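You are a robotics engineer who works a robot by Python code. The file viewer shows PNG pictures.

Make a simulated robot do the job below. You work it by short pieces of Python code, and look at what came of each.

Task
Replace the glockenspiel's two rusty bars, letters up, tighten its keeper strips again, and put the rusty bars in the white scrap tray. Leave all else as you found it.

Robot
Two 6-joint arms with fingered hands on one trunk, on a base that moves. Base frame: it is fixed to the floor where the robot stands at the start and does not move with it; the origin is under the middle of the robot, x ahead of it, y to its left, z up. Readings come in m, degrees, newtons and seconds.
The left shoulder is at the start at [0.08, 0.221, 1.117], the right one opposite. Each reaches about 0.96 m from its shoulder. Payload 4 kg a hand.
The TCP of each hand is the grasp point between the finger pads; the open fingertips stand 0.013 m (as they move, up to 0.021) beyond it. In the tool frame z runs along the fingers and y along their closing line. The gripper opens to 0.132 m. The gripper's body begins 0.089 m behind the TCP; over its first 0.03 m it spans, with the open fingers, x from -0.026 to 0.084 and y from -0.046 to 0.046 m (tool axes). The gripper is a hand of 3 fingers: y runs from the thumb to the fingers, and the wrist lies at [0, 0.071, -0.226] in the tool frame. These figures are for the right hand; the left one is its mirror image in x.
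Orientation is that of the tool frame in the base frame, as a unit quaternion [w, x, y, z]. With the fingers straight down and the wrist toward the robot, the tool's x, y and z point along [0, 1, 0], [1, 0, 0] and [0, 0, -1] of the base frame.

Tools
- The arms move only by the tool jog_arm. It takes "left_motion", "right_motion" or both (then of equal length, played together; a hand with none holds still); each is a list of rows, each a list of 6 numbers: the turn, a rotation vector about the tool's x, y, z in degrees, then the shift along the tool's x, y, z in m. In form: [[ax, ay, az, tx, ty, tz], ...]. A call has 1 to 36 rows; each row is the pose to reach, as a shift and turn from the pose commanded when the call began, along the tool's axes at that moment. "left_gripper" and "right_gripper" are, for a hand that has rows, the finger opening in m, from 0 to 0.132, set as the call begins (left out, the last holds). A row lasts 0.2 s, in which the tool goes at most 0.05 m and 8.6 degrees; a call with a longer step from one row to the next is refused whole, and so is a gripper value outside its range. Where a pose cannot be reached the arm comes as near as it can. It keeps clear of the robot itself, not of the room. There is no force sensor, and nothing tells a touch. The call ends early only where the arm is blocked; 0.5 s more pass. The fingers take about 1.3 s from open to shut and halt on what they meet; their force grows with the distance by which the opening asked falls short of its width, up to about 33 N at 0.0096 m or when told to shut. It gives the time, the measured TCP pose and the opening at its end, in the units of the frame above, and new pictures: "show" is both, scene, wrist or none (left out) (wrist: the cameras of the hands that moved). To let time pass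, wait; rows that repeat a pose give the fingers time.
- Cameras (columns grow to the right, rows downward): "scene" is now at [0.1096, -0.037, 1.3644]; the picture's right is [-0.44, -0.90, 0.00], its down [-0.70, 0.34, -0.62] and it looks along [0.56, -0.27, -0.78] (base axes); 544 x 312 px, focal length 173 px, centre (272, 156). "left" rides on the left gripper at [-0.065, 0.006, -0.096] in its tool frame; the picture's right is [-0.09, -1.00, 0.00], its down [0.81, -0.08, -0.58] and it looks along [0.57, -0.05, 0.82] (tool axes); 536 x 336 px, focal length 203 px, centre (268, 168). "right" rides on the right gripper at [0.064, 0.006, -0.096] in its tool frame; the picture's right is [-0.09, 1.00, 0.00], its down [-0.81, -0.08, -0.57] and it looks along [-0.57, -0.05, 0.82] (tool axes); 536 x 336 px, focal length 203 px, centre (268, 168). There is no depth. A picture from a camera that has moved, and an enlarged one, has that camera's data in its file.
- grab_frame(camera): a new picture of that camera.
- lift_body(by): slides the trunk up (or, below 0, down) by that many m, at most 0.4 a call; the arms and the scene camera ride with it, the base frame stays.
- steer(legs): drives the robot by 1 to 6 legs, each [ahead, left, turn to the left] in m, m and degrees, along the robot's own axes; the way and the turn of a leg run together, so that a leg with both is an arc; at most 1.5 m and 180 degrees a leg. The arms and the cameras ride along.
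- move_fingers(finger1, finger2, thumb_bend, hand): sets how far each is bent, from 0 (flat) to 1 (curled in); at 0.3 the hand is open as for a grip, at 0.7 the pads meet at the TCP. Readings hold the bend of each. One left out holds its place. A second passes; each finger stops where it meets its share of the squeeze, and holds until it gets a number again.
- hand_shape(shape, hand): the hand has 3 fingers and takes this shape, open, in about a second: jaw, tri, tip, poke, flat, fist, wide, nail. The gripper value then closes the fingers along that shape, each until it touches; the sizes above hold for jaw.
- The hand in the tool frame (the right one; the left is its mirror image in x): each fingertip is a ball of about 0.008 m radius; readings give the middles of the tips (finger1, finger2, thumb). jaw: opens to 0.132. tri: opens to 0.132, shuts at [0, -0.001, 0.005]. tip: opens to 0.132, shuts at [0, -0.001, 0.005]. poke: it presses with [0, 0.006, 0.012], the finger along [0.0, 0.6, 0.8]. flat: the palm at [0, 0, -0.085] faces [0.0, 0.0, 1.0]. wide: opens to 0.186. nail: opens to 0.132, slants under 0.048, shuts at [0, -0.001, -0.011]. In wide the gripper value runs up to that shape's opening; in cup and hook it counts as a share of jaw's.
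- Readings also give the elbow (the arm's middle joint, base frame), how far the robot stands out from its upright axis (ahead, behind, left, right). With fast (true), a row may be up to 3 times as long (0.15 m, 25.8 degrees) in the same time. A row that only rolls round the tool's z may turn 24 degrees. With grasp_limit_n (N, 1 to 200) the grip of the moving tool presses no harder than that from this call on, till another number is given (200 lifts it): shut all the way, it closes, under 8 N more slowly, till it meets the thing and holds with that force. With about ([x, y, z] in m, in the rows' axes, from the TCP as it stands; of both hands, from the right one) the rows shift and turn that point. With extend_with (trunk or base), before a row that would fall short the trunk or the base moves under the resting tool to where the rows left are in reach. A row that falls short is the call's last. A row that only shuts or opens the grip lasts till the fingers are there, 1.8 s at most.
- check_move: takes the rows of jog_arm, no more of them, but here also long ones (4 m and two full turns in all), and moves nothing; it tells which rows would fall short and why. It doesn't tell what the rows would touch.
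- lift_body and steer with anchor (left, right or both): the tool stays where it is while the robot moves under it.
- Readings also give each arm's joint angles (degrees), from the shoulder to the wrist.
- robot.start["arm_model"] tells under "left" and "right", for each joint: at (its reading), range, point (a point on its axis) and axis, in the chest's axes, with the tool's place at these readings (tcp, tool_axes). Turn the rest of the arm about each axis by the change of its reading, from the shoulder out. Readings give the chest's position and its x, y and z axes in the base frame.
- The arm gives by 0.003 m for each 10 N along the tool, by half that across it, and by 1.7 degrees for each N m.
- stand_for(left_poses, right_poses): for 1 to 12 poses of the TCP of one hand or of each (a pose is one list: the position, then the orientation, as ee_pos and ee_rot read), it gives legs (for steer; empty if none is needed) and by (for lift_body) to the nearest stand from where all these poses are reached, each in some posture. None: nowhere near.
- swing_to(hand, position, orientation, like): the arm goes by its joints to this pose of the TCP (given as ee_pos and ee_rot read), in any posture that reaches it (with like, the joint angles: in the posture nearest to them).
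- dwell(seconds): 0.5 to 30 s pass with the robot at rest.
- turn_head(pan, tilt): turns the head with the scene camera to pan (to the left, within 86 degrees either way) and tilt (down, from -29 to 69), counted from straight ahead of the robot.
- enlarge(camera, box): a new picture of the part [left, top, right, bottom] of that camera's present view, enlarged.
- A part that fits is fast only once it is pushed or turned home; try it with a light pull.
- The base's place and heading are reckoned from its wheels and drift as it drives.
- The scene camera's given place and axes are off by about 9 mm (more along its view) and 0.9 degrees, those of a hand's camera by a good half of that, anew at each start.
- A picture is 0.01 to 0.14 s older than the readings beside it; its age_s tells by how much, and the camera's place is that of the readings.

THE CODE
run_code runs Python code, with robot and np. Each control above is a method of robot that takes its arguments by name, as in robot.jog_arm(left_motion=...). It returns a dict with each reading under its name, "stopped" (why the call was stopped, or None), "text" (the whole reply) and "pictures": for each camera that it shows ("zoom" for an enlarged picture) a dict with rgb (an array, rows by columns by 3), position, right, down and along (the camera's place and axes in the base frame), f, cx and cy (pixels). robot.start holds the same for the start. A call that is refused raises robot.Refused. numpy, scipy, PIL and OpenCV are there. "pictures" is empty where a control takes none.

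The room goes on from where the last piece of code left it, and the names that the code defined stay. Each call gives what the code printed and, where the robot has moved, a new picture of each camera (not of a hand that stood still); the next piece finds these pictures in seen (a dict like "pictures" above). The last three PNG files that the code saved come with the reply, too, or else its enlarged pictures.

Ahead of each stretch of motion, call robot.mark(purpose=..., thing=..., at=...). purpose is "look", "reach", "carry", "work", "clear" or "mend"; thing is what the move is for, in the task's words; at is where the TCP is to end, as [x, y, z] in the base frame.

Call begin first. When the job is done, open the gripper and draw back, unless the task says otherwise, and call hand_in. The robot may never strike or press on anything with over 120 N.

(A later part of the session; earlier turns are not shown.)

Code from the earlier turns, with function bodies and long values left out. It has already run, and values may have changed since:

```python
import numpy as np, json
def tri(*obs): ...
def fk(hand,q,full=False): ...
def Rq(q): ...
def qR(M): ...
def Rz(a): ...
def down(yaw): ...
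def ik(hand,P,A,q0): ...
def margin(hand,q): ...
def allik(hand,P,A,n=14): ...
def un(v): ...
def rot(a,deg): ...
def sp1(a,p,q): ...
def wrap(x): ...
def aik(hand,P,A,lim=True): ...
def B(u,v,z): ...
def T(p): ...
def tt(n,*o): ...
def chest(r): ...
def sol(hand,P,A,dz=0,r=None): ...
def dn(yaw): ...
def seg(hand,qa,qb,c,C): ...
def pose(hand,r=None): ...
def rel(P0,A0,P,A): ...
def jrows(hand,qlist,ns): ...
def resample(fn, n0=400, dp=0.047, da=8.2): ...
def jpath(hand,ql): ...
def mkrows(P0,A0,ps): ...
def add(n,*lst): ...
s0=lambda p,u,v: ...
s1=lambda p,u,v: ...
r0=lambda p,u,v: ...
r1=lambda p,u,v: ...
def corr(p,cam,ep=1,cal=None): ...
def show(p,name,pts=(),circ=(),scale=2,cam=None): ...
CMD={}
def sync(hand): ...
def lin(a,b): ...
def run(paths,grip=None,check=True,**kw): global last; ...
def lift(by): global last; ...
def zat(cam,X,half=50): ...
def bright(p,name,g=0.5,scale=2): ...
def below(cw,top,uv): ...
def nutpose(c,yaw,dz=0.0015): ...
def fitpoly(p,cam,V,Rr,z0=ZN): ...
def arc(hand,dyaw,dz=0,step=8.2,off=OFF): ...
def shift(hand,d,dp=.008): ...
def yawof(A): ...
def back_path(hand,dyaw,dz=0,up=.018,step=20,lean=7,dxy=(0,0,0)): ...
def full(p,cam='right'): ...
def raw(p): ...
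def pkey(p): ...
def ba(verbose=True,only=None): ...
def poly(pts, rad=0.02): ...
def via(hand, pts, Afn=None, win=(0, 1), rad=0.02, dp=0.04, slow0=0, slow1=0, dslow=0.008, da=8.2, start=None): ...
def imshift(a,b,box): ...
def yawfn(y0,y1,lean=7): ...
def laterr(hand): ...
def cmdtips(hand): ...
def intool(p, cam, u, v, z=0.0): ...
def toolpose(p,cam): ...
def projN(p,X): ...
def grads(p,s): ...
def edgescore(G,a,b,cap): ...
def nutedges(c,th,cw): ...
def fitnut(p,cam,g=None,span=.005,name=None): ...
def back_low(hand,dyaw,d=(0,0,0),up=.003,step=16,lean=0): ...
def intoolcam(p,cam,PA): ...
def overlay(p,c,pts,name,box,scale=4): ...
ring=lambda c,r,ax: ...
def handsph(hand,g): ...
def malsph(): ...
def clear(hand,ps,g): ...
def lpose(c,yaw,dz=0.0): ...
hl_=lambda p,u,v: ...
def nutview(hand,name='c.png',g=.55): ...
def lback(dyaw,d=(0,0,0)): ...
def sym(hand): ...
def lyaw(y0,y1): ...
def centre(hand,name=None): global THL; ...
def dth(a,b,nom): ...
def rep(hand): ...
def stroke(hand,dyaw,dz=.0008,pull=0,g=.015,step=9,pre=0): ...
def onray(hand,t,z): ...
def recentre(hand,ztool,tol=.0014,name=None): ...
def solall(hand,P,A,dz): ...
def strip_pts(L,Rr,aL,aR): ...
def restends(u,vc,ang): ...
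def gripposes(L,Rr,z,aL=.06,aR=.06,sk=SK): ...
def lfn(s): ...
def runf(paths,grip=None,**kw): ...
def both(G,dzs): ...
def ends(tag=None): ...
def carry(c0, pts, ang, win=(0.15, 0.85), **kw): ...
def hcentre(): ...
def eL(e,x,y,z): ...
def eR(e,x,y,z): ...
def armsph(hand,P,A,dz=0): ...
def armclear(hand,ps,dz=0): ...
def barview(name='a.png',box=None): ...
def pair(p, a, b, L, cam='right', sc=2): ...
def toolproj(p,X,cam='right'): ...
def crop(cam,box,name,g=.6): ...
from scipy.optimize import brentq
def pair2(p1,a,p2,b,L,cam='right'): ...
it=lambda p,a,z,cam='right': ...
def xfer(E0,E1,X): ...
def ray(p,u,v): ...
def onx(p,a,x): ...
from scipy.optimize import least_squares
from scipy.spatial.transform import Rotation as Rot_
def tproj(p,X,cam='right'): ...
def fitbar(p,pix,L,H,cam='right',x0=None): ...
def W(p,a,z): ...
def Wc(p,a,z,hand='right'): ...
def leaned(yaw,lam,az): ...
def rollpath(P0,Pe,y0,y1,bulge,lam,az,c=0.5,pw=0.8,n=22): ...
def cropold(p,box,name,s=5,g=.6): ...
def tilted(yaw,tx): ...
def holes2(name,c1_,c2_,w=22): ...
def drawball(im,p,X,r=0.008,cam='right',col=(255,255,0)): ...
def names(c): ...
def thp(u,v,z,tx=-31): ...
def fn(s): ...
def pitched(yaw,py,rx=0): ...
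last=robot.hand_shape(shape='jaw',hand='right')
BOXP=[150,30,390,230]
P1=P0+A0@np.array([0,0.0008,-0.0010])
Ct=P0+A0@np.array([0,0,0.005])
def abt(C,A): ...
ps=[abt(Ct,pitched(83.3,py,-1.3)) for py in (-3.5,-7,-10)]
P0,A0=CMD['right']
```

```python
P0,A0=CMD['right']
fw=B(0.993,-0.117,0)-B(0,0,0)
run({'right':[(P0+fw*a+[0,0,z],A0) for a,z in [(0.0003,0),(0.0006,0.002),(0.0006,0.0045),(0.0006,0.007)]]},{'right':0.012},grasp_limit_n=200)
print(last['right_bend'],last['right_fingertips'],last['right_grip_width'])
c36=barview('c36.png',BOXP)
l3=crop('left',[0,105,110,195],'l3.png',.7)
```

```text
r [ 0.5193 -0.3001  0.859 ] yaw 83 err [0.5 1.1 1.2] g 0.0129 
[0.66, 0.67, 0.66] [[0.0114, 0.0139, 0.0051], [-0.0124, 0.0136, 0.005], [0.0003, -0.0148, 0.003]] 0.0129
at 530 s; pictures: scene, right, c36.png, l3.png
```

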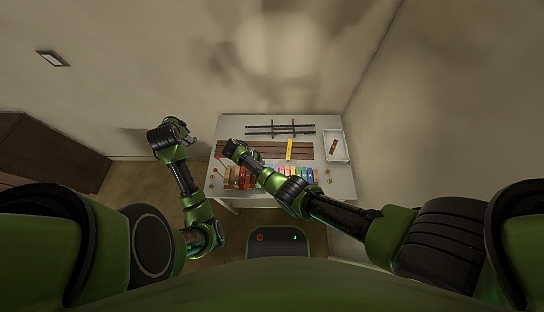

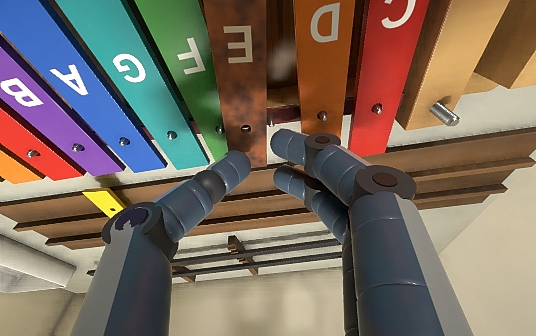

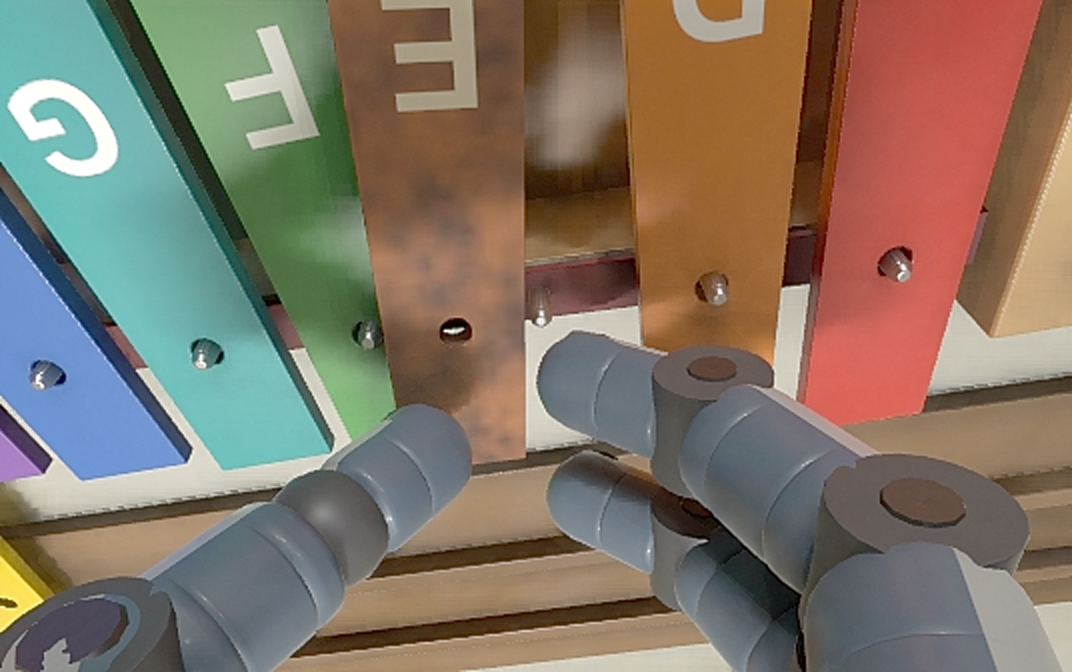

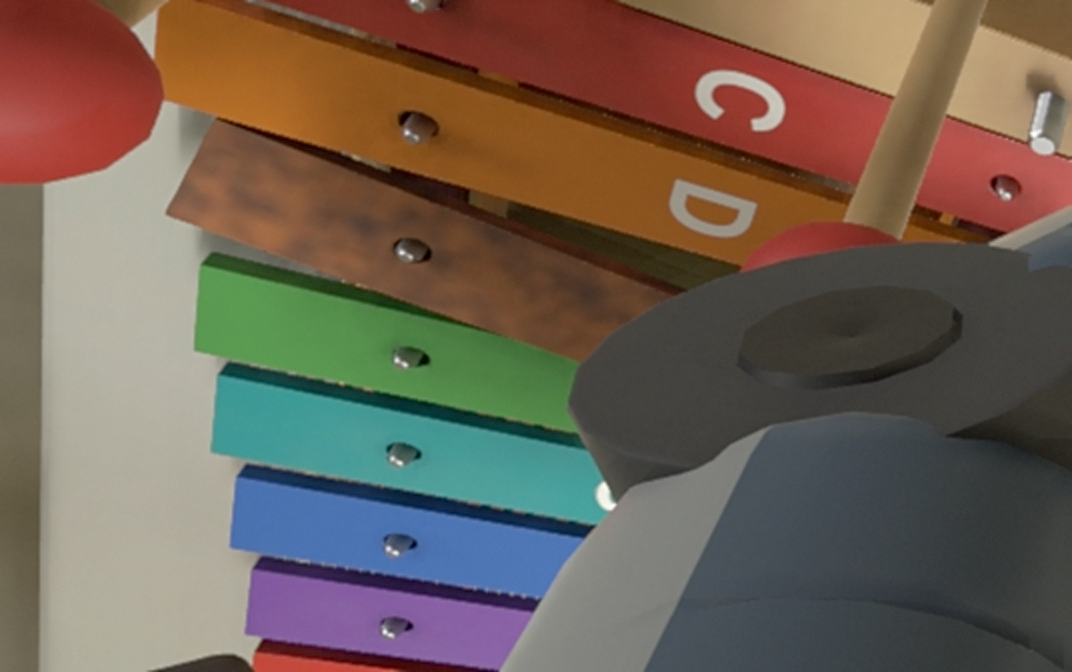

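```python
P0,A0=CMD['right']
robot.mark(purpose='mend',thing='rusty E bar',at=B(0.519,-0.306,0.848).round(4).tolist())
run({'right':[(P0+[0,0,0.004],pitched(83,-9,-1)),(P0+(B(0,-0.005,0.008)-B(0,0,0)),pitched(82,-7,0))]},{'right':0.036})
print(last['right_bend'],last['right_fingertips'],last['right_grip_width'])
c37=barview('c37.png',[130,0,400,220])
l4=crop('left',[0,105,110,195],'l4.png',.7)
p=crop('scene',[222,160,272,200],'t.png',.7)
```

```text
r [ 0.5198 -0.3066  0.8661] yaw 82 err [ 1.  -0.3  0.3] g 0.0362 
[0.59, 0.59, 0.59] [[0.0115, 0.026, 0.0046], [-0.0116, 0.0256, 0.0053], [-0.0003, -0.027, 0.0043]] 0.0362
at 531 s; pictures: scene, right, c37.png, l4.png, t.png
```

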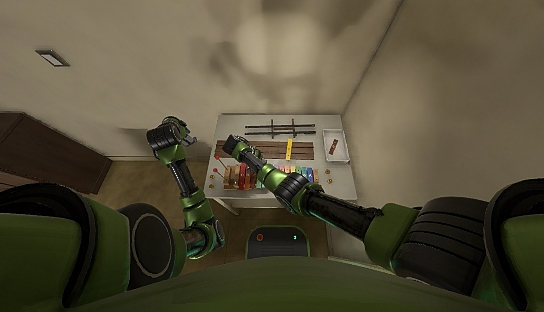

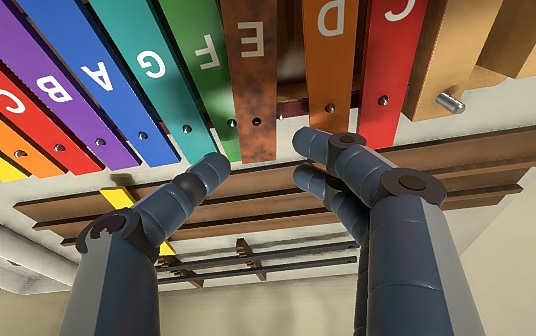

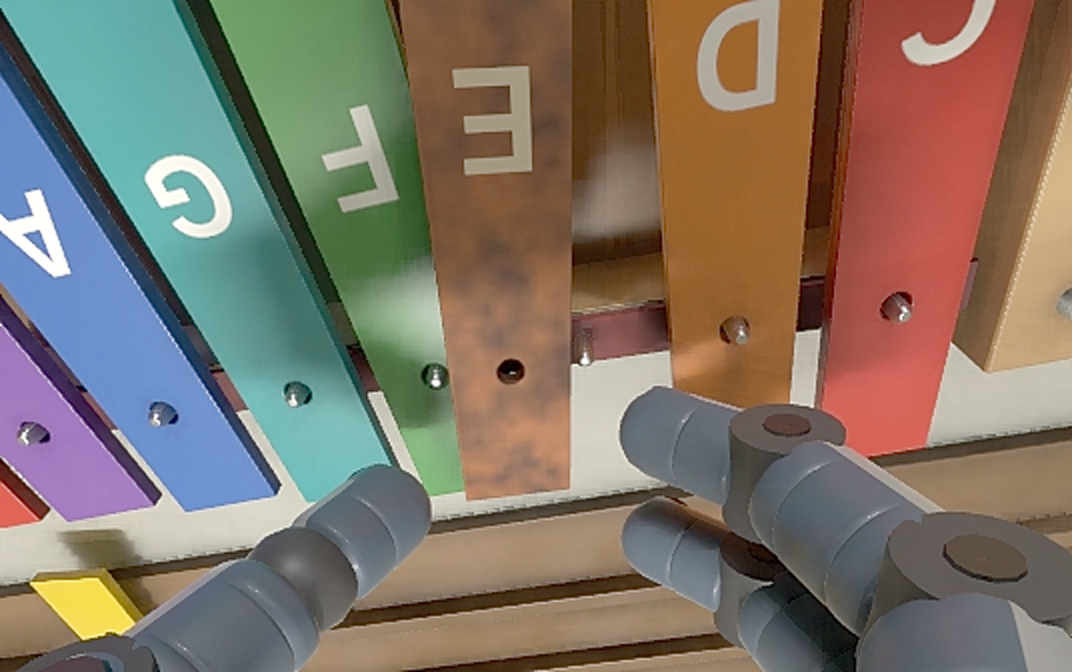

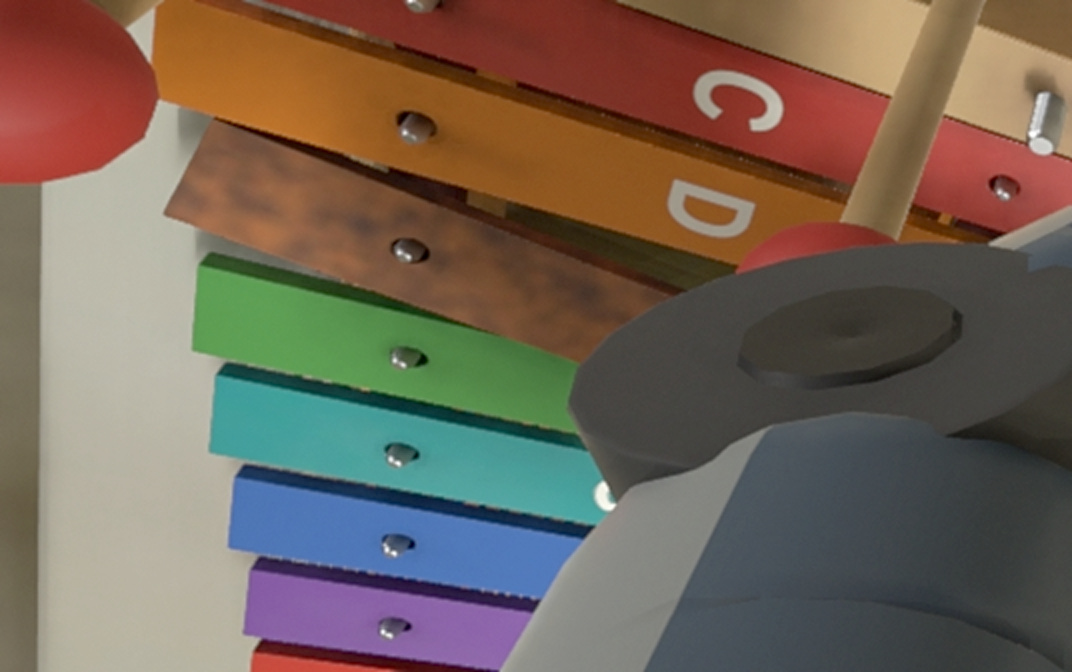

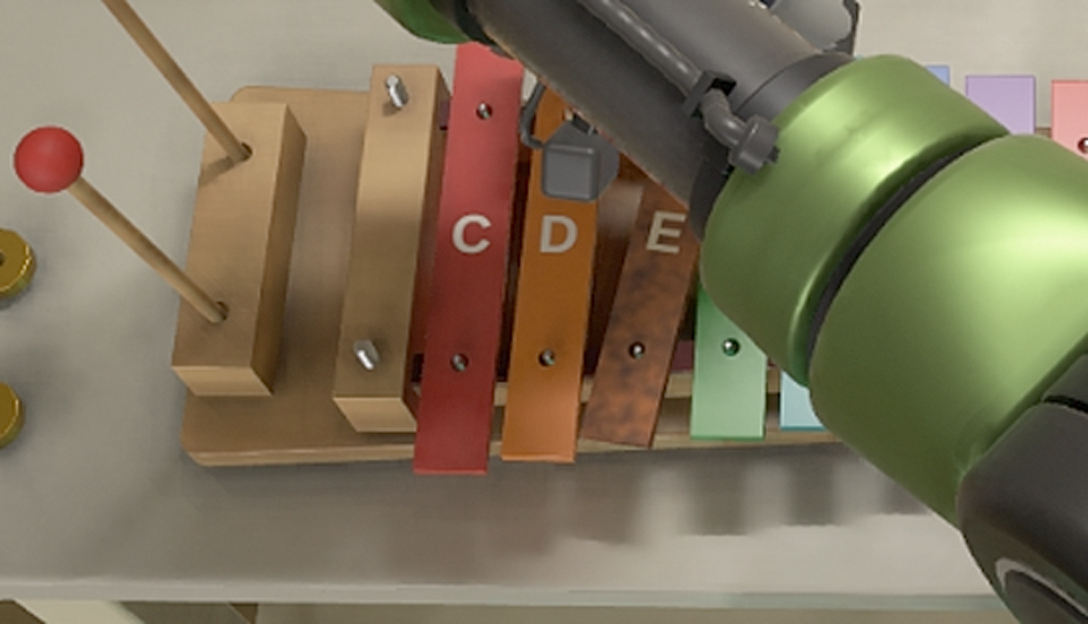

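```python
P0,A0=CMD['right']
pp=pair2(c37,(26,438),c37,(905,314),np.hypot(6*0.0309,6*0.0018)); w=[T(P0+A0@x) for x in pp]; print(w)
zt=(w[0][2]+w[1][2])/2
Ef=Wc(c37,(584,362),zt); Ff=Wc(c37,(436,380),zt); Df=Wc(c37,(740,337),zt); print(Ff,Ef,Df)
En=Ef+0.0866*np.array([np.cos(np.radians(178.7)),np.sin(np.radians(178.7)),0])
def toolw(x): return A0.T@(B(*x)-P0)
def barpts(x):
    R_=Rot_.from_euler('ZYX',x[3:6],degrees=True).as_matrix()
    return lambda a,b,c=0: x[:3]+R_@np.array([a,b,c])
def res(x):
    f=barpts(x); r=[]
    for m,a in [((0.0745,-0.01225),(467,500)),((0.0745,0.01225),(571,489)),((0.0433,0),(510.5,371)),((x[6],-0.01225),(400,0)),((x[7],0.01225),(572,0)),((x[8],-0.01225),(440,300)),((x[9],0.01225),(572,300))]:
        r+=list(tproj(c37,toolw(f(*m)))-np.array(a))
    r+=list((f(-0.0433,0,-0.0025)-En)[:2]/0.0005)
    return np.array(r)
s=least_squares(res,np.r_[0.463,-0.30,0.838,-10,-5,0,-0.02,-0.02,0.03,0.03],x_scale=[.001]*3+[1]*3+[.001]*4)
f_=barpts(s.x); print(s.x,np.abs(s.fun).max())
print('neighbour tops',zt-0.0032)
for m in [(0.0745,-0.01225),(0.0745,0.01225),(0.0433,0),(0,-0.01225),(0,0.01225),(-0.0433,0),(-0.0745,-0.01225),(-0.0745,0.01225)]: print(m,f_(*m),round((f_(*m)[2]-zt+0.0032)*1000,1))
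```

```text
[array([ 0.4957, -0.4142,  0.8363]), array([ 0.5111, -0.2292,  0.8351])]
[ 0.5033 -0.3225  0.8357] [ 0.5064 -0.2919  0.8357] [ 0.5082 -0.2608  0.8357]
[  0.4618  -0.2978   0.8358 -11.6268  -2.2695  -7.1858  -0.0148  -0.0142   0.0278   0.0297] 1.053264327092296
neighbour tops 0.8325066321841995
(0.0745, -0.01225) [ 0.5322 -0.3247  0.8402] 7.7
(0.0745, 0.01225) [ 0.5372 -0.3009  0.8372] 4.7
(0.0433, 0) [ 0.5041 -0.3065  0.8375] 5.0
(0, -0.01225) [ 0.4592 -0.3097  0.8373] 4.8
(0, 0.01225) [ 0.4643 -0.2859  0.8342] 1.7
(-0.0433, 0) [ 0.4194 -0.2891  0.834 ] 1.5
(-0.0745, -0.01225) [ 0.3863 -0.2947  0.8343] 1.8
(-0.0745, 0.01225) [ 0.3913 -0.2709  0.8313] -1.2
at 531 s; pictures: none, as the robot has not moved
```

```python
THB=np.array([0,-0.028,-0.011])
def hp(u,v,z,yaw,tx): 
    A=tilted(yaw,tx); return (B(u,v,z)-A@THB,A)
for yaw in (-11,0,-25):
  for tx in (-31,-40):
    for (u,v,z) in [(0.37,-0.28,0.86),(0.37,-0.28,0.818),(0.393,-0.283,0.835),(0.393,-0.322,0.835)]:
        P,A=hp(u,v,z,yaw,tx); print(yaw,tx,(u,v,z),[s_.round(0) for s_ in sol('right',P,A,0)],clear('right',[(P,A)],0.05).round(3))
print('passage')
for y in (70,55,40,25,10):
    print(y,[[ (round(s_[3]),round(s_[5])) for s_ in sol('right',B(*pos),leaned(y,lam,20),0)] for pos in [(0.47,-0.31,0.875),(0.42,-0.31,0.875)] for lam in (10,20,30)])
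print(T(np.array(last['left_elbow'])),T(np.array(last['right_elbow'])))
```

```text
-11 -31 (0.37, -0.28, 0.86) [array([-56.,   9.,   0.,  85.,   8., -97.,  68.])] [0.073]
-11 -31 (0.37, -0.28, 0.818) [array([-56.,   9.,   0.,  77.,   8., -90.,  67.])] [0.076]
-11 -31 (0.393, -0.283, 0.835) [array([-54.,  11.,   0.,  78.,   8., -93.,  65.])] [0.064]
-11 -31 (0.393, -0.322, 0.835) [array([-50.,   6.,   0.,  84.,   8., -94.,  62.])] [0.099]
-11 -40 (0.37, -0.28, 0.86) [array([-61.,   7.,   0.,  86.,   0., -93.,  72.])] [0.084]
-11 -40 (0.37, -0.28, 0.818) [array([-61.,   8.,   0.,  78.,   0., -86.,  72.])] [0.085]
-11 -40 (0.393, -0.283, 0.835) [array([-58.,   9.,   0.,  80.,   0., -88.,  69.])] [0.07]
-11 -40 (0.393, -0.322, 0.835) [array([-55.,   3.,   0.,  86.,   0., -89.,  66.])] [0.102]
0 -31 (0.37, -0.28, 0.86) [array([-56.,   8.,   0.,  86.,   8., -99.,  57.])] [0.085]
0 -31 (0.37, -0.28, 0.818) [array([-56.,   9.,   0.,  78.,   8., -92.,  56.])] [0.088]
0 -31 (0.393, -0.283, 0.835) [array([-53.,  10.,   0.,  79.,   7., -94.,  53.])] [0.074]
0 -31 (0.393, -0.322, 0.835) [array([-50.,   5.,   0.,  85.,   7., -96.,  50.])] [0.107]
0 -40 (0.37, -0.28, 0.86) [array([-60.,   5.,   0.,  88.,   0., -93.,  60.])] [0.098]
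0 -40 (0.37, -0.28, 0.818) [array([-60.,   6.,   0.,  80.,   0., -86.,  60.])] [0.1]
0 -40 (0.393, -0.283, 0.835) [array([-57.,   7.,   0.,  82.,   0., -89.,  57.])] [0.084]
0 -40 (0.393, -0.322, 0.835) [array([-54.,   2.,   0.,  88.,   0., -90.,  54.])] [0.115]
-25 -31 (0.37, -0.28, 0.86) [array([-57.,  10.,   0.,  84.,   9., -95.,  82.])] [0.063]
-25 -31 (0.37, -0.28, 0.818) [array([-57.,  10.,   0.,  76.,   9., -87.,  81.])] [0.064]
-25 -31 (0.393, -0.283, 0.835) [array([-54.,  12.,   0.,  77.,   9., -90.,  79.])] [0.056]
-25 -31 (0.393, -0.322, 0.835) [array([-51.,   7.,   0.,  83.,   9., -92.,  76.])] [0.094]
-25 -40 (0.37, -0.28, 0.86) [array([-61.,   9.,   0.,  83.,   0., -92.,  86.])] [0.068]
-25 -40 (0.37, -0.28, 0.818) [array([-61.,  10.,   0.,  75.,   0., -85.,  86.])] [0.068]
-25 -40 (0.393, -0.283, 0.835) [array([-58.,  11.,   0.,  77.,   0., -88.,  83.])] [0.056]
-25 -40 (0.393, -0.322, 0.835) [array([-56.,   6.,   0.,  83.,   0., -89.,  81.])] [0.092]
passage
70 [[], [(76, -113)], [(82, -106)], [], [], [(88, -109)]]
55 [[], [(76, -115)], [(82, -108)], [], [], [(88, -110)]]
40 [[], [(76, -115)], [(83, -107)], [], [], [(90, -109)]]
25 [[], [(77, -113)], [(85, -105)], [], [(85, -115)], [(91, -106)]]
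10 [[], [(79, -110)], [(86, -101)], [], [(87, -111)], [(93, -102)]]
[ 0.1478 -0.177   1.1028] [ 0.266  -0.4731  1.1837]
at 531 s; pictures: none, as the robot has not moved
```

```python
robot.mark(purpose='mend',thing='rusty E bar',at=hp(0.394,-0.281,0.818,-8,-35)[0].round(4).tolist())
P0,A0=CMD['right']
Pe,Ae=hp(0.368,-0.278,0.856,-8,-35)
def fn(s):
    lam=7+28*min(1,s/0.45)**0.9; y=82-90*s**1.1; az=-8+28*np.sin(np.pi*s)**0.8
    return (P0+(Pe-P0)*s**1.3+np.array([0,0,0.012*np.sin(np.pi*s**0.6)]),leaned(y,lam,az))
ps=resample(fn)
print(np.abs(fn(1)[1]-Ae).max(),np.abs(fn(0)[1]-A0).max())
for i,(P,A) in enumerate(ps):
    w=0.074 if i<3 else 0.05 if i<6 else 0.028
    low=min(T(P+A@np.array(t_))[2] for t_ in [(0,-w,0.005 if i<6 else -0.011),(0.012,w,0.005 if i<6 else -0.011),(-0.012,w,0.005 if i<6 else -0.011)])-0.009
    print(T(P).round(3),round(low,3),[(round(s_[3]),round(s_[5])) for s_ in sol('right',P,A,0)])
print(clear('right',ps,0.08).min(),armclear('right',ps,0).min())
```

```text
5.218988265980617e-14 2.7755575615628914e-17
[ 0.515 -0.305  0.873] 0.855 [(55, -111)]
[ 0.509 -0.304  0.876] 0.852 [(62, -112)]
[ 0.502 -0.303  0.877] 0.847 [(68, -111)]
[ 0.495 -0.301  0.877] 0.848 [(73, -110)]
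[ 0.487 -0.3    0.877] 0.843 [(78, -107)]
[ 0.478 -0.298  0.876] 0.838 [(82, -104)]
[ 0.468 -0.296  0.875] 0.86 [(84, -103)]
[ 0.457 -0.294  0.873] 0.858 [(85, -102)]
[ 0.446 -0.292  0.872] 0.856 [(86, -101)]
[ 0.433 -0.289  0.869] 0.853 [(87, -99)]
[ 0.421 -0.287  0.867] 0.851 [(87, -97)]
[ 0.409 -0.284  0.865] 0.849 [(87, -96)]
[ 0.397 -0.282  0.863] 0.847 [(85, -95)]
0.07228365657949302 0.0692563006071283
at 531 s; pictures: none, as the robot has not moved
```

```python
last=robot.hand_shape(shape='nail',hand='right')
def fn(s):
    lam=7+28*min(1,s/0.45)**0.9; y=82-90*s**1.2; az=-8+28*np.sin(np.pi*s)**0.8
    return (P0+(Pe-P0)*s**1.3+np.array([0,0,0.018*np.sin(np.pi*s**0.7)]),leaned(y,lam,az))
ps=resample(fn)
run({'right':ps},{'right':0.036})
print(last['right_bend'],last['right_fingertips'],last['right_grip_width'],last['right_joint angles'])
c38=barview('c38.png',[130,70,440,265])
```

```text
r [ 0.3974 -0.2811  0.8629] yaw -8 err [ 0.5  1.  -0.1] g 0.0359 
[0.64, 0.63, 0.48] [[0.0119, 0.0261, -0.0107], [-0.0122, 0.0264, -0.0109], [-0.0002, -0.0264, -0.0117]] 0.0359 [-58.8, 7.4, 0.0, 85.5, 4.5, -94.8, 66.8]
at 536 s; pictures: scene, right, c38.png
```

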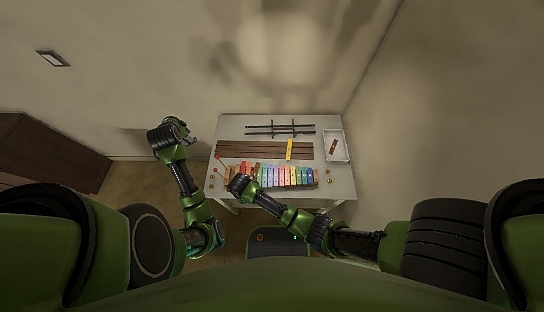

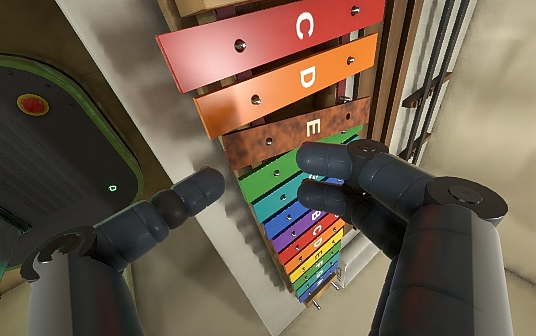

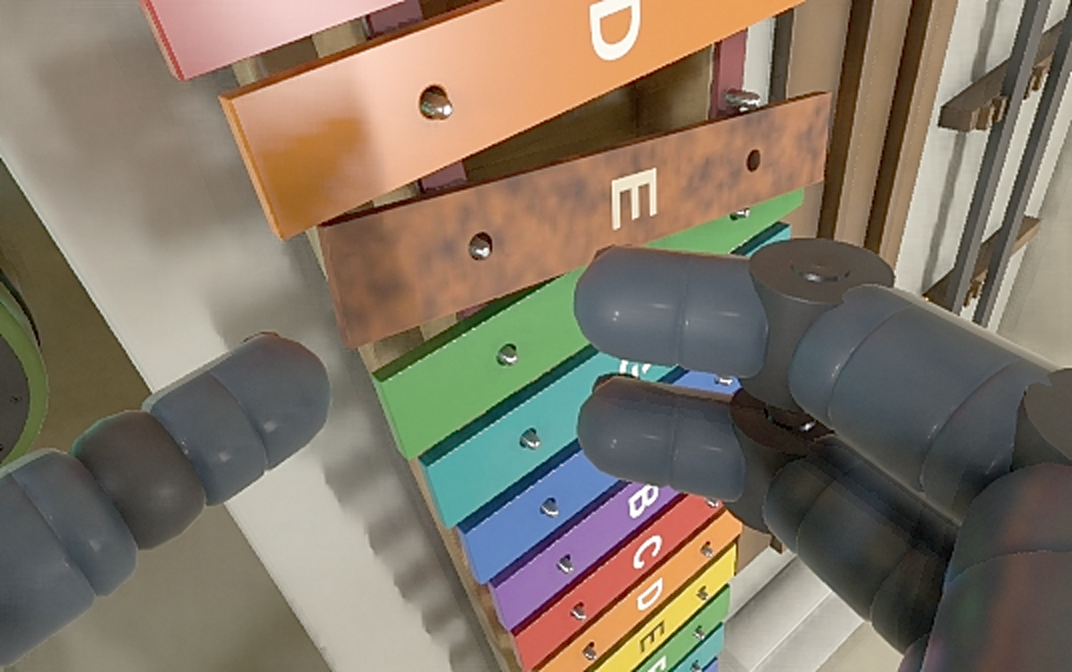

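```python
P0,A0=CMD['right']
# scale from the row of near pins D..high C
def fitz(p,a,b,L):
    return brentq(lambda z:np.linalg.norm(Wc(p,a,z)-Wc(p,b,z))-L,0.80,0.86)
zt=fitz(c38,(443,109),(583,615),np.hypot(6*0.0309,6*0.0018)); print('pin tips z',zt, fitz(c38,(487,251),(757,103),0.0866))
for nm,a,dz in [('D pin',(443,109),0),('E pin',(487,251),0),('F pin',(513,360),0),('E far pin',(757,103),0),('F far pin',(748,215),0),('D corner',(287,237),-.0032),('D other',(231,101),-.0032),('F corner',(383,383),-.0032),('F other',(413,457),-.0032),('E cornerD',(326,228),-.0044),('E cornerF',(351,348),-.0014),('E farD',(831,95),.0015),('E farF',(825,180),.0045)]:
    print(nm,Wc(c38,a,0.8362+dz))
print('thumb',T(P0+A0@onx(c38,(270,392),0)),T(P0+A0@THB))
```

```text
pin tips z 0.8344191153494342 0.8343320140518408
D pin [ 0.4188 -0.2567  0.8362]
E pin [ 0.421  -0.288   0.8362]
F pin [ 0.4212 -0.3185  0.8362]
E far pin [ 0.5061 -0.2897  0.8362]
F far pin [ 0.5045 -0.3211  0.8362]
D corner [ 0.3848 -0.2669  0.833 ]
D other [ 0.3853 -0.2428  0.833 ]
F corner [ 0.3911 -0.3064  0.833 ]
F other [ 0.3913 -0.3304  0.833 ]
E cornerD [ 0.3922 -0.2693  0.8318]
E cornerF [ 0.3872 -0.293   0.8348]
E farD [ 0.5354 -0.2986  0.8377]
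E farF [ 0.5323 -0.3219  0.8407]
thumb [ 0.3681 -0.278   0.8544] [ 0.368 -0.278  0.856]
at 536 s; pictures: none, as the robot has not moved
```

```python
H=lambda u,v,z: hp(u,v,z,-8,-35)
ps=[H(0.369,-0.279,0.842),H(0.370,-0.280,0.828),H(0.374,-0.2805,0.819),H(0.383,-0.2805,0.8172),H(0.392,-0.2805,0.817),H(0.395,-0.2805,0.818),H(0.395,-0.2805,0.822),H(0.395,-0.2805,0.828),H(0.395,-0.2805,0.835),H(0.3955,-0.2805,0.841),H(0.396,-0.2805,0.8445)]
print(min(T(P+A@np.array([0,0.026,-0.011]))[2] for P,A in ps))
run({'right':ps})
c39=barview('c39.png',[130,70,440,265])
l4=crop('left',[0,105,150,225],'l4.png',.7)
```

```text
0.8479731275629565
r [ 0.4255 -0.2834  0.851 ] yaw -8 err [ 0.5  1.2 -0.5] g 0.0364
at 539 s; pictures: scene, right, c39.png, l4.png
```

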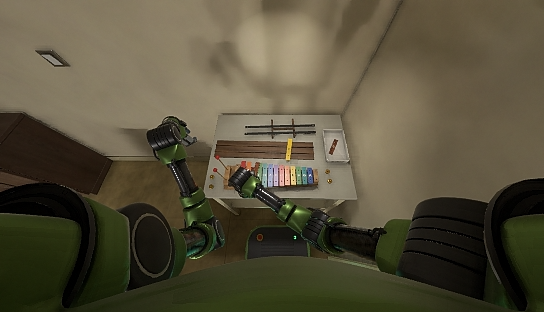

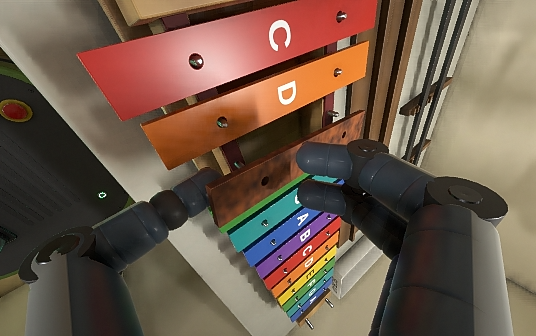

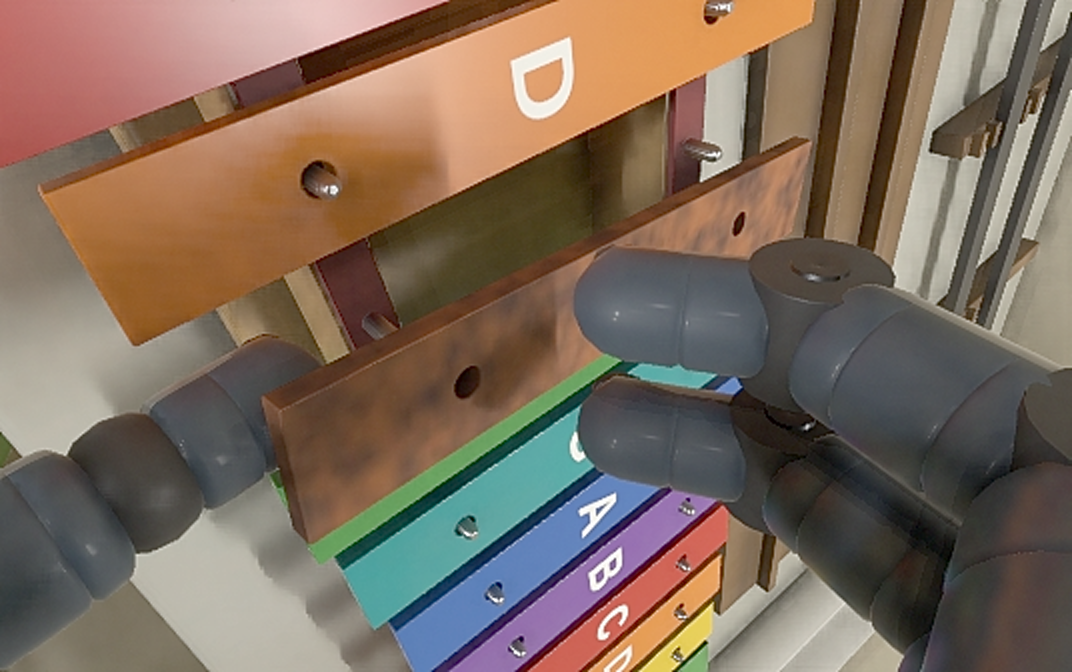

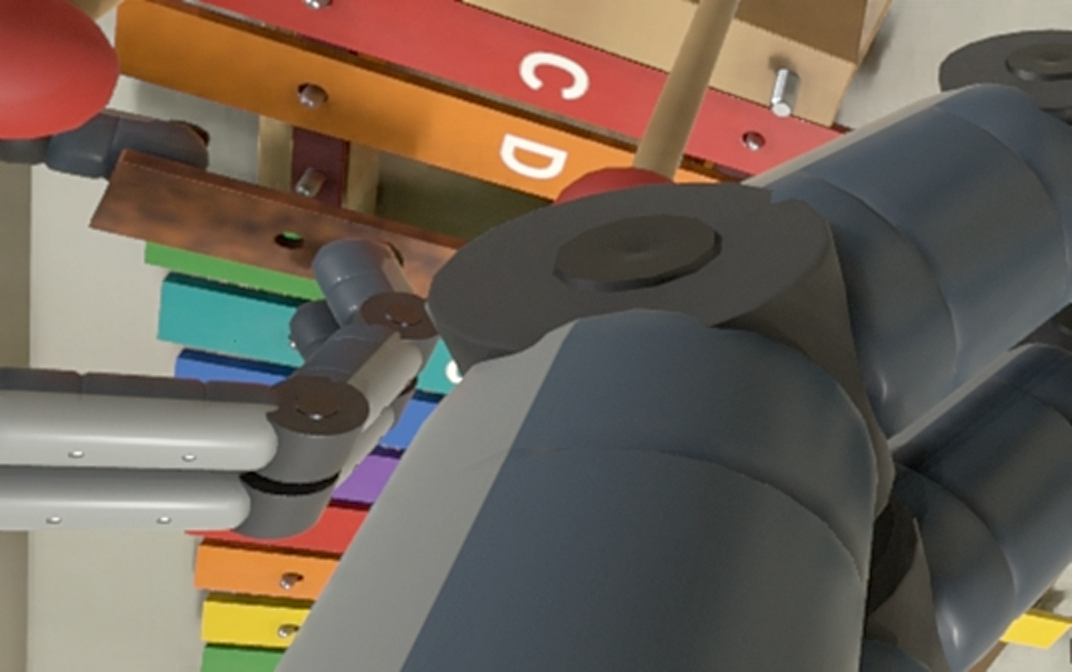

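```python
xb,e,X=fitbar(c39,[(277,410),(307,542),(811,145),None,(467,381),(738,223)],0.149,0.0866,x0=np.array([0,0.035,.03,28.0,0,0.])); print(xb,e)
P0,A0=CMD['right']; XW=np.array([T(P0+A0@x) for x in X]); print(XW)
zt=fitz(c39,(329,187),(731,8),0.0902); print(zt,[Wc(c39,a,zt) for a in [(329,187),(731,8),(719,154),(474,534)]])
print('thumb',T(P0+A0@onx(c39,(270,395),0)))
```

```text
[-0.0073  0.0316  0.0246 44.121   0.6379  5.1504] 2.3596854781596335
[[ 0.3945 -0.2695  0.8618]
 [ 0.389  -0.2934  0.861 ]
 [ 0.5381 -0.3013  0.8379]
 [ 0.5326 -0.3252  0.8372]
 [ 0.4218 -0.2881  0.8564]
 [ 0.5053 -0.3066  0.8425]]
0.8367952328480195 [array([ 0.4182, -0.2577,  0.8368]), array([ 0.5084, -0.2605,  0.8368]), array([ 0.5054, -0.2904,  0.8368]), array([ 0.4218, -0.3498,  0.8368])]
thumb [ 0.3959 -0.2805  0.8436]
at 539 s; pictures: none, as the robot has not moved
```

```python
Hy=lambda u,v,z,y: hp(u,v,z,y,-35)
ps=[Hy(0.3953,-0.286,0.8445,-6),Hy(0.3942,-0.295,0.8445,-3),Hy(0.3934,-0.304,0.8445,0),Hy(0.393,-0.311,0.8445,2),Hy(0.393,-0.3132,0.8443,2),Hy(0.389,-0.3132,0.843,2),Hy(0.385,-0.3132,0.8405,2),Hy(0.382,-0.3132,0.836,2),Hy(0.381,-0.3132,0.831,2),Hy(0.380,-0.3132,0.826,2),Hy(0.373,-0.3132,0.826,2),Hy(0.366,-0.3132,0.836,2),Hy(0.365,-0.3132,0.850,2)]
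print(min(T(P+A@np.array([0,0.026,-0.011]))[2] for P,A in ps))
run({'right':ps})
c40=barview('c40.png',[130,70,440,265])
l4=crop('left',[0,105,150,225],'l4.png',.7)
```

```text
0.8569731275629565
r [ 0.3946 -0.3119  0.8566] yaw 2 err [ 0.4  0.3 -0.4] g 0.0363
at 542 s; pictures: scene, right, c40.png, l4.png
```

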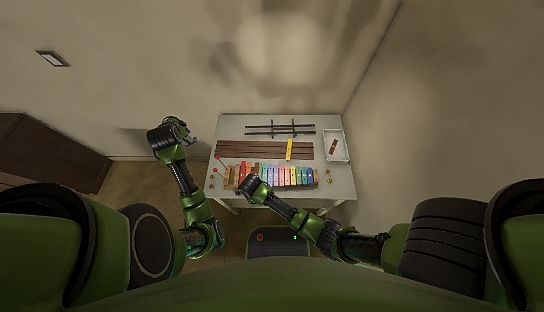

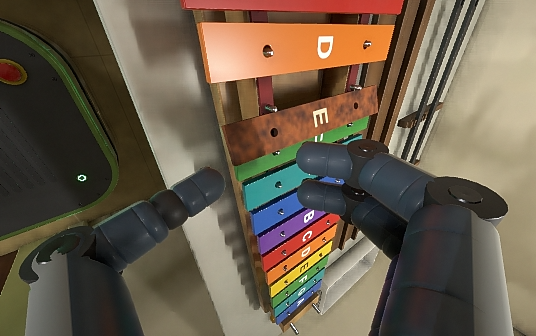

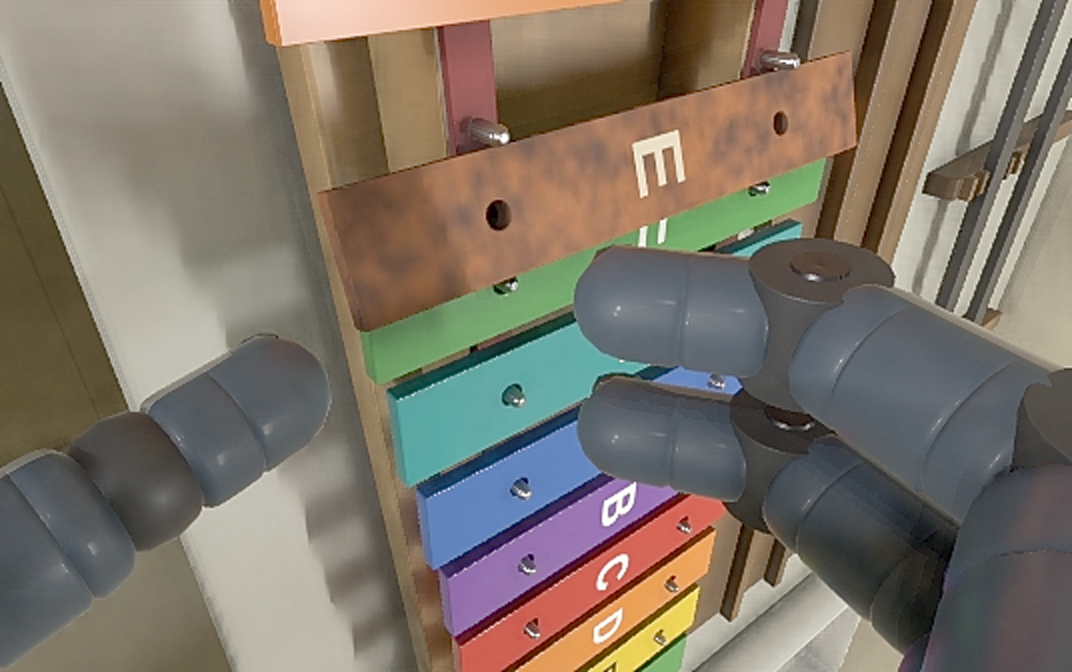

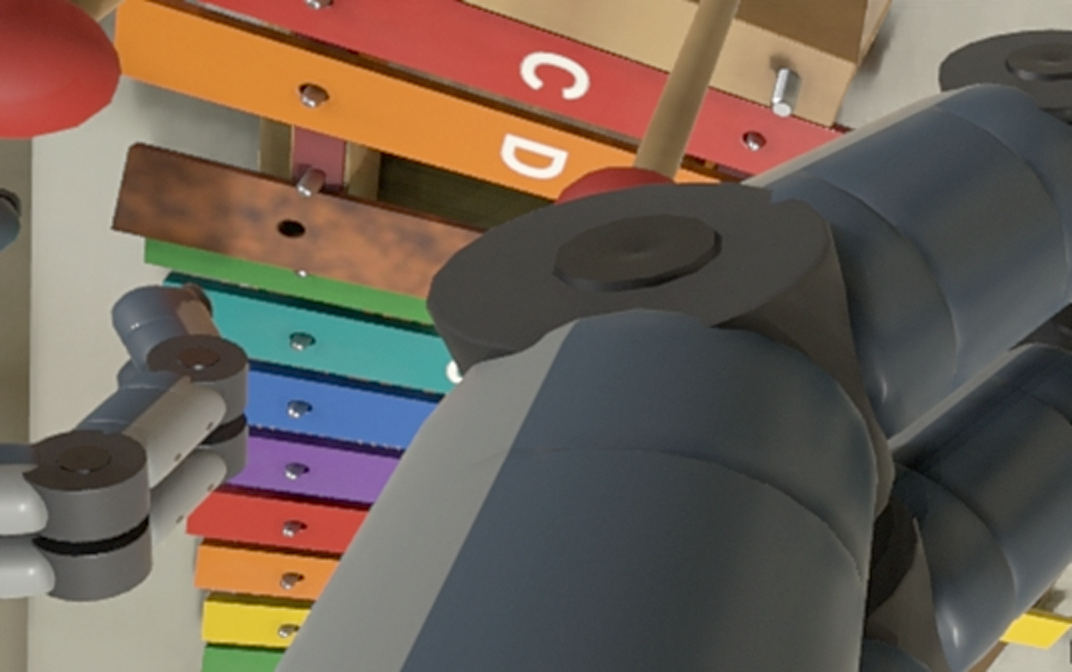

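```python
xb,e,X=fitbar(c40,[(327,194),(365,331),(849,53),(857,148),(498,215),(780,123)],0.149,0.0866,x0=np.array([0,0.06,.05,35.0,-15,0.])); print(xb,e)
P0,A0=CMD['right']; XW=np.array([T(P0+A0@x) for x in X]); print(XW)
zt=fitz(c40,(503,138),(794,62),0.0866); print(zt,[Wc(c40,a,zt) for a in [(503,138),(794,62),(513,288),(767,188),(520,399)]])
zt2=fitz(c40,(503,138),(537,633),np.hypot(5*.0309,5*.0018)); print(zt2)
ax_=XW[5]-XW[4]; ax_/=np.linalg.norm(ax_); wv=(XW[0]+XW[2]-XW[1]-XW[3]); wv/=np.linalg.norm(wv); nb=np.cross(ax_,wv); cb=XW[4:].mean(0)
print('axis',ax_,'across',wv,'normal',nb,'centre',cb,'roll',np.degrees(np.arcsin(-wv[2])),'heading',np.degrees(np.arctan2(ax_[1],ax_[0])))
```

```text
[  0.0059   0.0428   0.0542  34.9462 -18.8201  -2.8456] 1.9256888827951002
[[ 0.3859 -0.2912  0.833 ]
 [ 0.3855 -0.3144  0.8408]
 [ 0.5349 -0.2935  0.8336]
 [ 0.5345 -0.3168  0.8414]
 [ 0.4169 -0.3033  0.837 ]
 [ 0.5035 -0.3047  0.8374]]
0.836152268376841 [array([ 0.4199, -0.2892,  0.8362]), array([ 0.5064, -0.2907,  0.8362]), array([ 0.4209, -0.3208,  0.8362]), array([ 0.5044, -0.3217,  0.8362]), array([ 0.4217, -0.3504,  0.8362])]
0.8354371835829397
axis [ 0.9999 -0.0156  0.0036] across [ 0.0159  0.9481 -0.3175] normal [0.0015 0.3175 0.9483] centre [ 0.4602 -0.304   0.8372] roll 18.510117155020396 heading -0.8914190990689607
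at 542 s; pictures: none, as the robot has not moved
```

```python
AG=tilted(-90.9,-13.5)
Cm=B(0.4602,-0.3045,0.8362); PG=Cm-AG@np.array([0,0,0.0047]); Pe=PG-AG@np.array([0,0,0.033])
print(T(PG),T(Pe))
robot.mark(purpose='mend',thing='rusty E bar',at=PG.round(4).tolist())
P0,A0=CMD['right']
def fn(s):
    return (P0+(Pe-P0)*s+np.array([0,0,0.008*np.sin(np.pi*s**0.6)]),tilted(2-92.9*s,-35+21.5*s))
ps=resample(fn)
for P,A in ps: print(T(P).round(3),round(min(T(P+A@np.array(t_))[2] for t_ in [(0,-.028,-0.011),(0.012,.026,-0.011),(-0.012,.026,-0.011)])-0.009,3),[(round(s_[3]),round(s_[5])) for s_ in sol('right',P,A,0)])
print(clear('right',ps,0.05).min(),clear('right',ps[-1:],0.132),armclear('right',ps,0).min())
run({'right':ps})
last=robot.hand_shape(shape='jaw',hand='right')
c41=barview('c41.png',[110,0,430,280])
```

```text
[ 0.4602 -0.3034  0.8408] [ 0.4603 -0.2957  0.8729]
[ 0.4   -0.311  0.864] 0.848 [(90, -97)]
[ 0.405 -0.309  0.867] 0.853 [(88, -97)]
[ 0.411 -0.308  0.869] 0.856 [(86, -97)]
[ 0.416 -0.307  0.87 ] 0.858 [(84, -96)]
[ 0.422 -0.305  0.871] 0.86 [(82, -95)]
[ 0.427 -0.304  0.872] 0.861 [(80, -93)]
[ 0.433 -0.303  0.872] 0.863 [(79, -90)]
[ 0.438 -0.301  0.873] 0.864 [(78, -88)]
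[ 0.444 -0.3    0.873] 0.865 [(77, -85)]
[ 0.449 -0.298  0.873] 0.866 [(76, -82)]
[ 0.455 -0.297  0.873] 0.867 [(76, -79)]
[ 0.46  -0.296  0.873] 0.868 [(77, -75)]
0.06025737040896273 [0.0616] 0.10970956164744468
r [ 0.4618 -0.2967  0.8724] yaw -91 err [ 1.5 -1.  -0.5] g 0.0363
at 545 s; pictures: scene, right, c41.png
```

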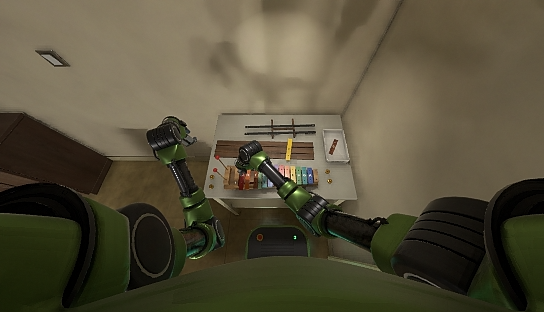

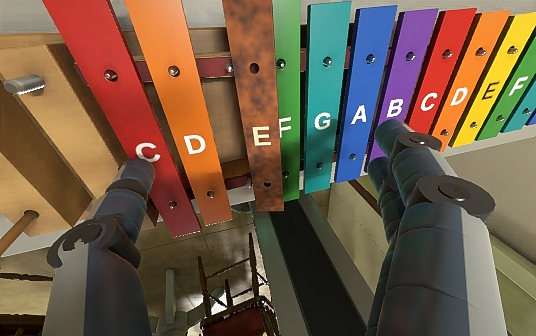

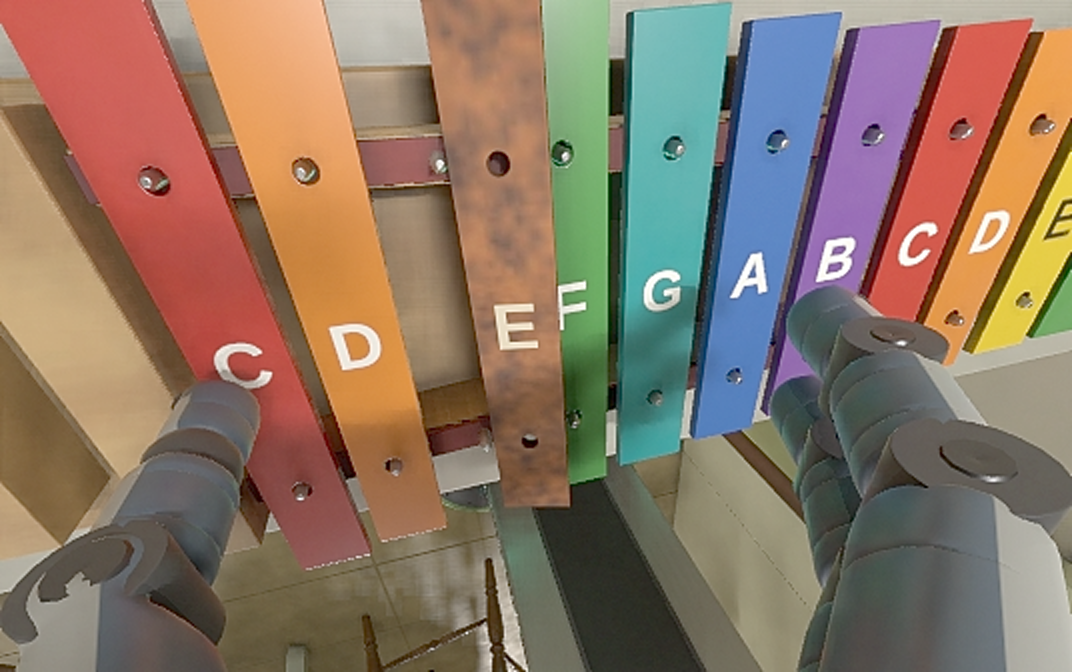

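```python
def fitw(p,pts,edges,x0):
    # bar along tool x; pts: ((a,b),pix); edges: (b,pix)
    def fb(x):
        R_=Rot_.from_rotvec(np.radians(x[3:6])).as_matrix(); return lambda a,b,c=0: x[:3]+R_@np.array([a,b,c])
    def res(x):
        f=fb(x); r=[]
        for m,a in pts: r+=list(tproj(p,f(*m))-np.array(a))
        for i,(b,a) in enumerate(edges): r+=list(tproj(p,f(x[6+i],b))-np.array(a))
        return np.array(r)
    s=least_squares(res,np.r_[x0,[0.05]*len(edges)],x_scale=[.001]*3+[1]*3+[.001]*len(edges))
    return s.x[:6],np.abs(s.fun).max(),fb(s.x)
x_,e_,fB=fitw(c41,[((0.0433,0),(498,163)),((-0.0433,0),(530,441)),((-0.0745,-0.01225),(505,507)),((-0.0745,0.01225),(569,506))],[(-0.01225,(423,0)),(0.01225,(540,0)),(-0.01225,(471,300)),(0.01225,(557,300))],[0,0,0.036,-5,0,0])
print(x_,e_)
for m in [(0,-0.01225,0),(0,-0.01225,0.005),(0,0.01225,0),(0,0.01225,0.005)]: print(m,fB(*m))
P0,A0=CMD['right']
zt=fitz(c41,(147,180),(1049,124),np.hypot(8*.0309,8*.0018)); print(zt, fitz(c41,(438,163),(484,445),0.0866))
tw=lambda w: A0.T@(B(*w)-P0)
print('D edge',[tw(Wc(c41,a,zt-0.0032)) for a in [(372,200),(405,350),(420,420)]],'F outer',[tw(Wc(c41,a,zt-0.0032)) for a in [(607,300)]])
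print([Wc(c41,a,zt) for a in [(438,163),(484,445),(565,154),(575,422)]])
```

```text
[ 0.0028 -0.001   0.0378 -3.5379 -0.7252  0.2232] 0.8111256826518343
(0, -0.01225, 0) [ 0.0029 -0.0132  0.0385]
(0, -0.01225, 0.005) [ 0.0028 -0.0129  0.0435]
(0, 0.01225, 0) [0.0028 0.0112 0.037 ]
(0, 0.01225, 0.005) [0.0027 0.0115 0.042 ]
0.8356841064427829 0.8350321386378287
D edge [array([ 0.0413, -0.0325,  0.0337]), array([ 0.    , -0.0341,  0.0333]), array([-0.0252, -0.0352,  0.0331])] F outer [array([0.0041, 0.0267, 0.0479])]
[array([ 0.5083, -0.29  ,  0.8357]), array([ 0.4222, -0.2872,  0.8357]), array([ 0.5061, -0.3213,  0.8357]), array([ 0.423 , -0.3193,  0.8357])]
at 545 s; pictures: none, as the robot has not moved
```

```python
P0,A0=CMD['right']
A1=A0@Rot_.from_rotvec(np.radians([-1.5,0,0.2])).as_matrix()
seq=[(0.0005,-0.0002,0.001),(0.001,-0.0005,0.003),(0.0015,-0.001,0.006),(0.002,-0.0015,0.010),(0.0025,-0.002,0.015),(0.0028,-0.002,0.021),(0.0028,-0.0018,0.026),(0.0028,-0.0008,0.030),(0.0028,0.0006,0.0328),(0.0028,0.0012,0.0337)]
ps=[(P0+A0@np.array(d),A0@Rot_.from_rotvec(np.radians(np.array([-1.5,0,0.2])*min(1,i/5))).as_matrix()) for i,d in enumerate(seq)]
run({'right':ps},{'right':0.030})
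print(last['right_bend'],last['right_fingertips'],last['right_grip_width'])
BOXN=[130,0,410,280]
c42=barview('c42.png',BOXN)
```

```text
r [ 0.4643 -0.3044  0.8413] yaw -91 err [1.3 0.3 0.9] g 0.0292 
[0.6, 0.6, 0.61] [[0.0113, 0.0236, 0.0061], [-0.0118, 0.0239, 0.0052], [-0.0003, -0.0234, 0.0038]] 0.0292
at 548 s; pictures: scene, right, c42.png
```

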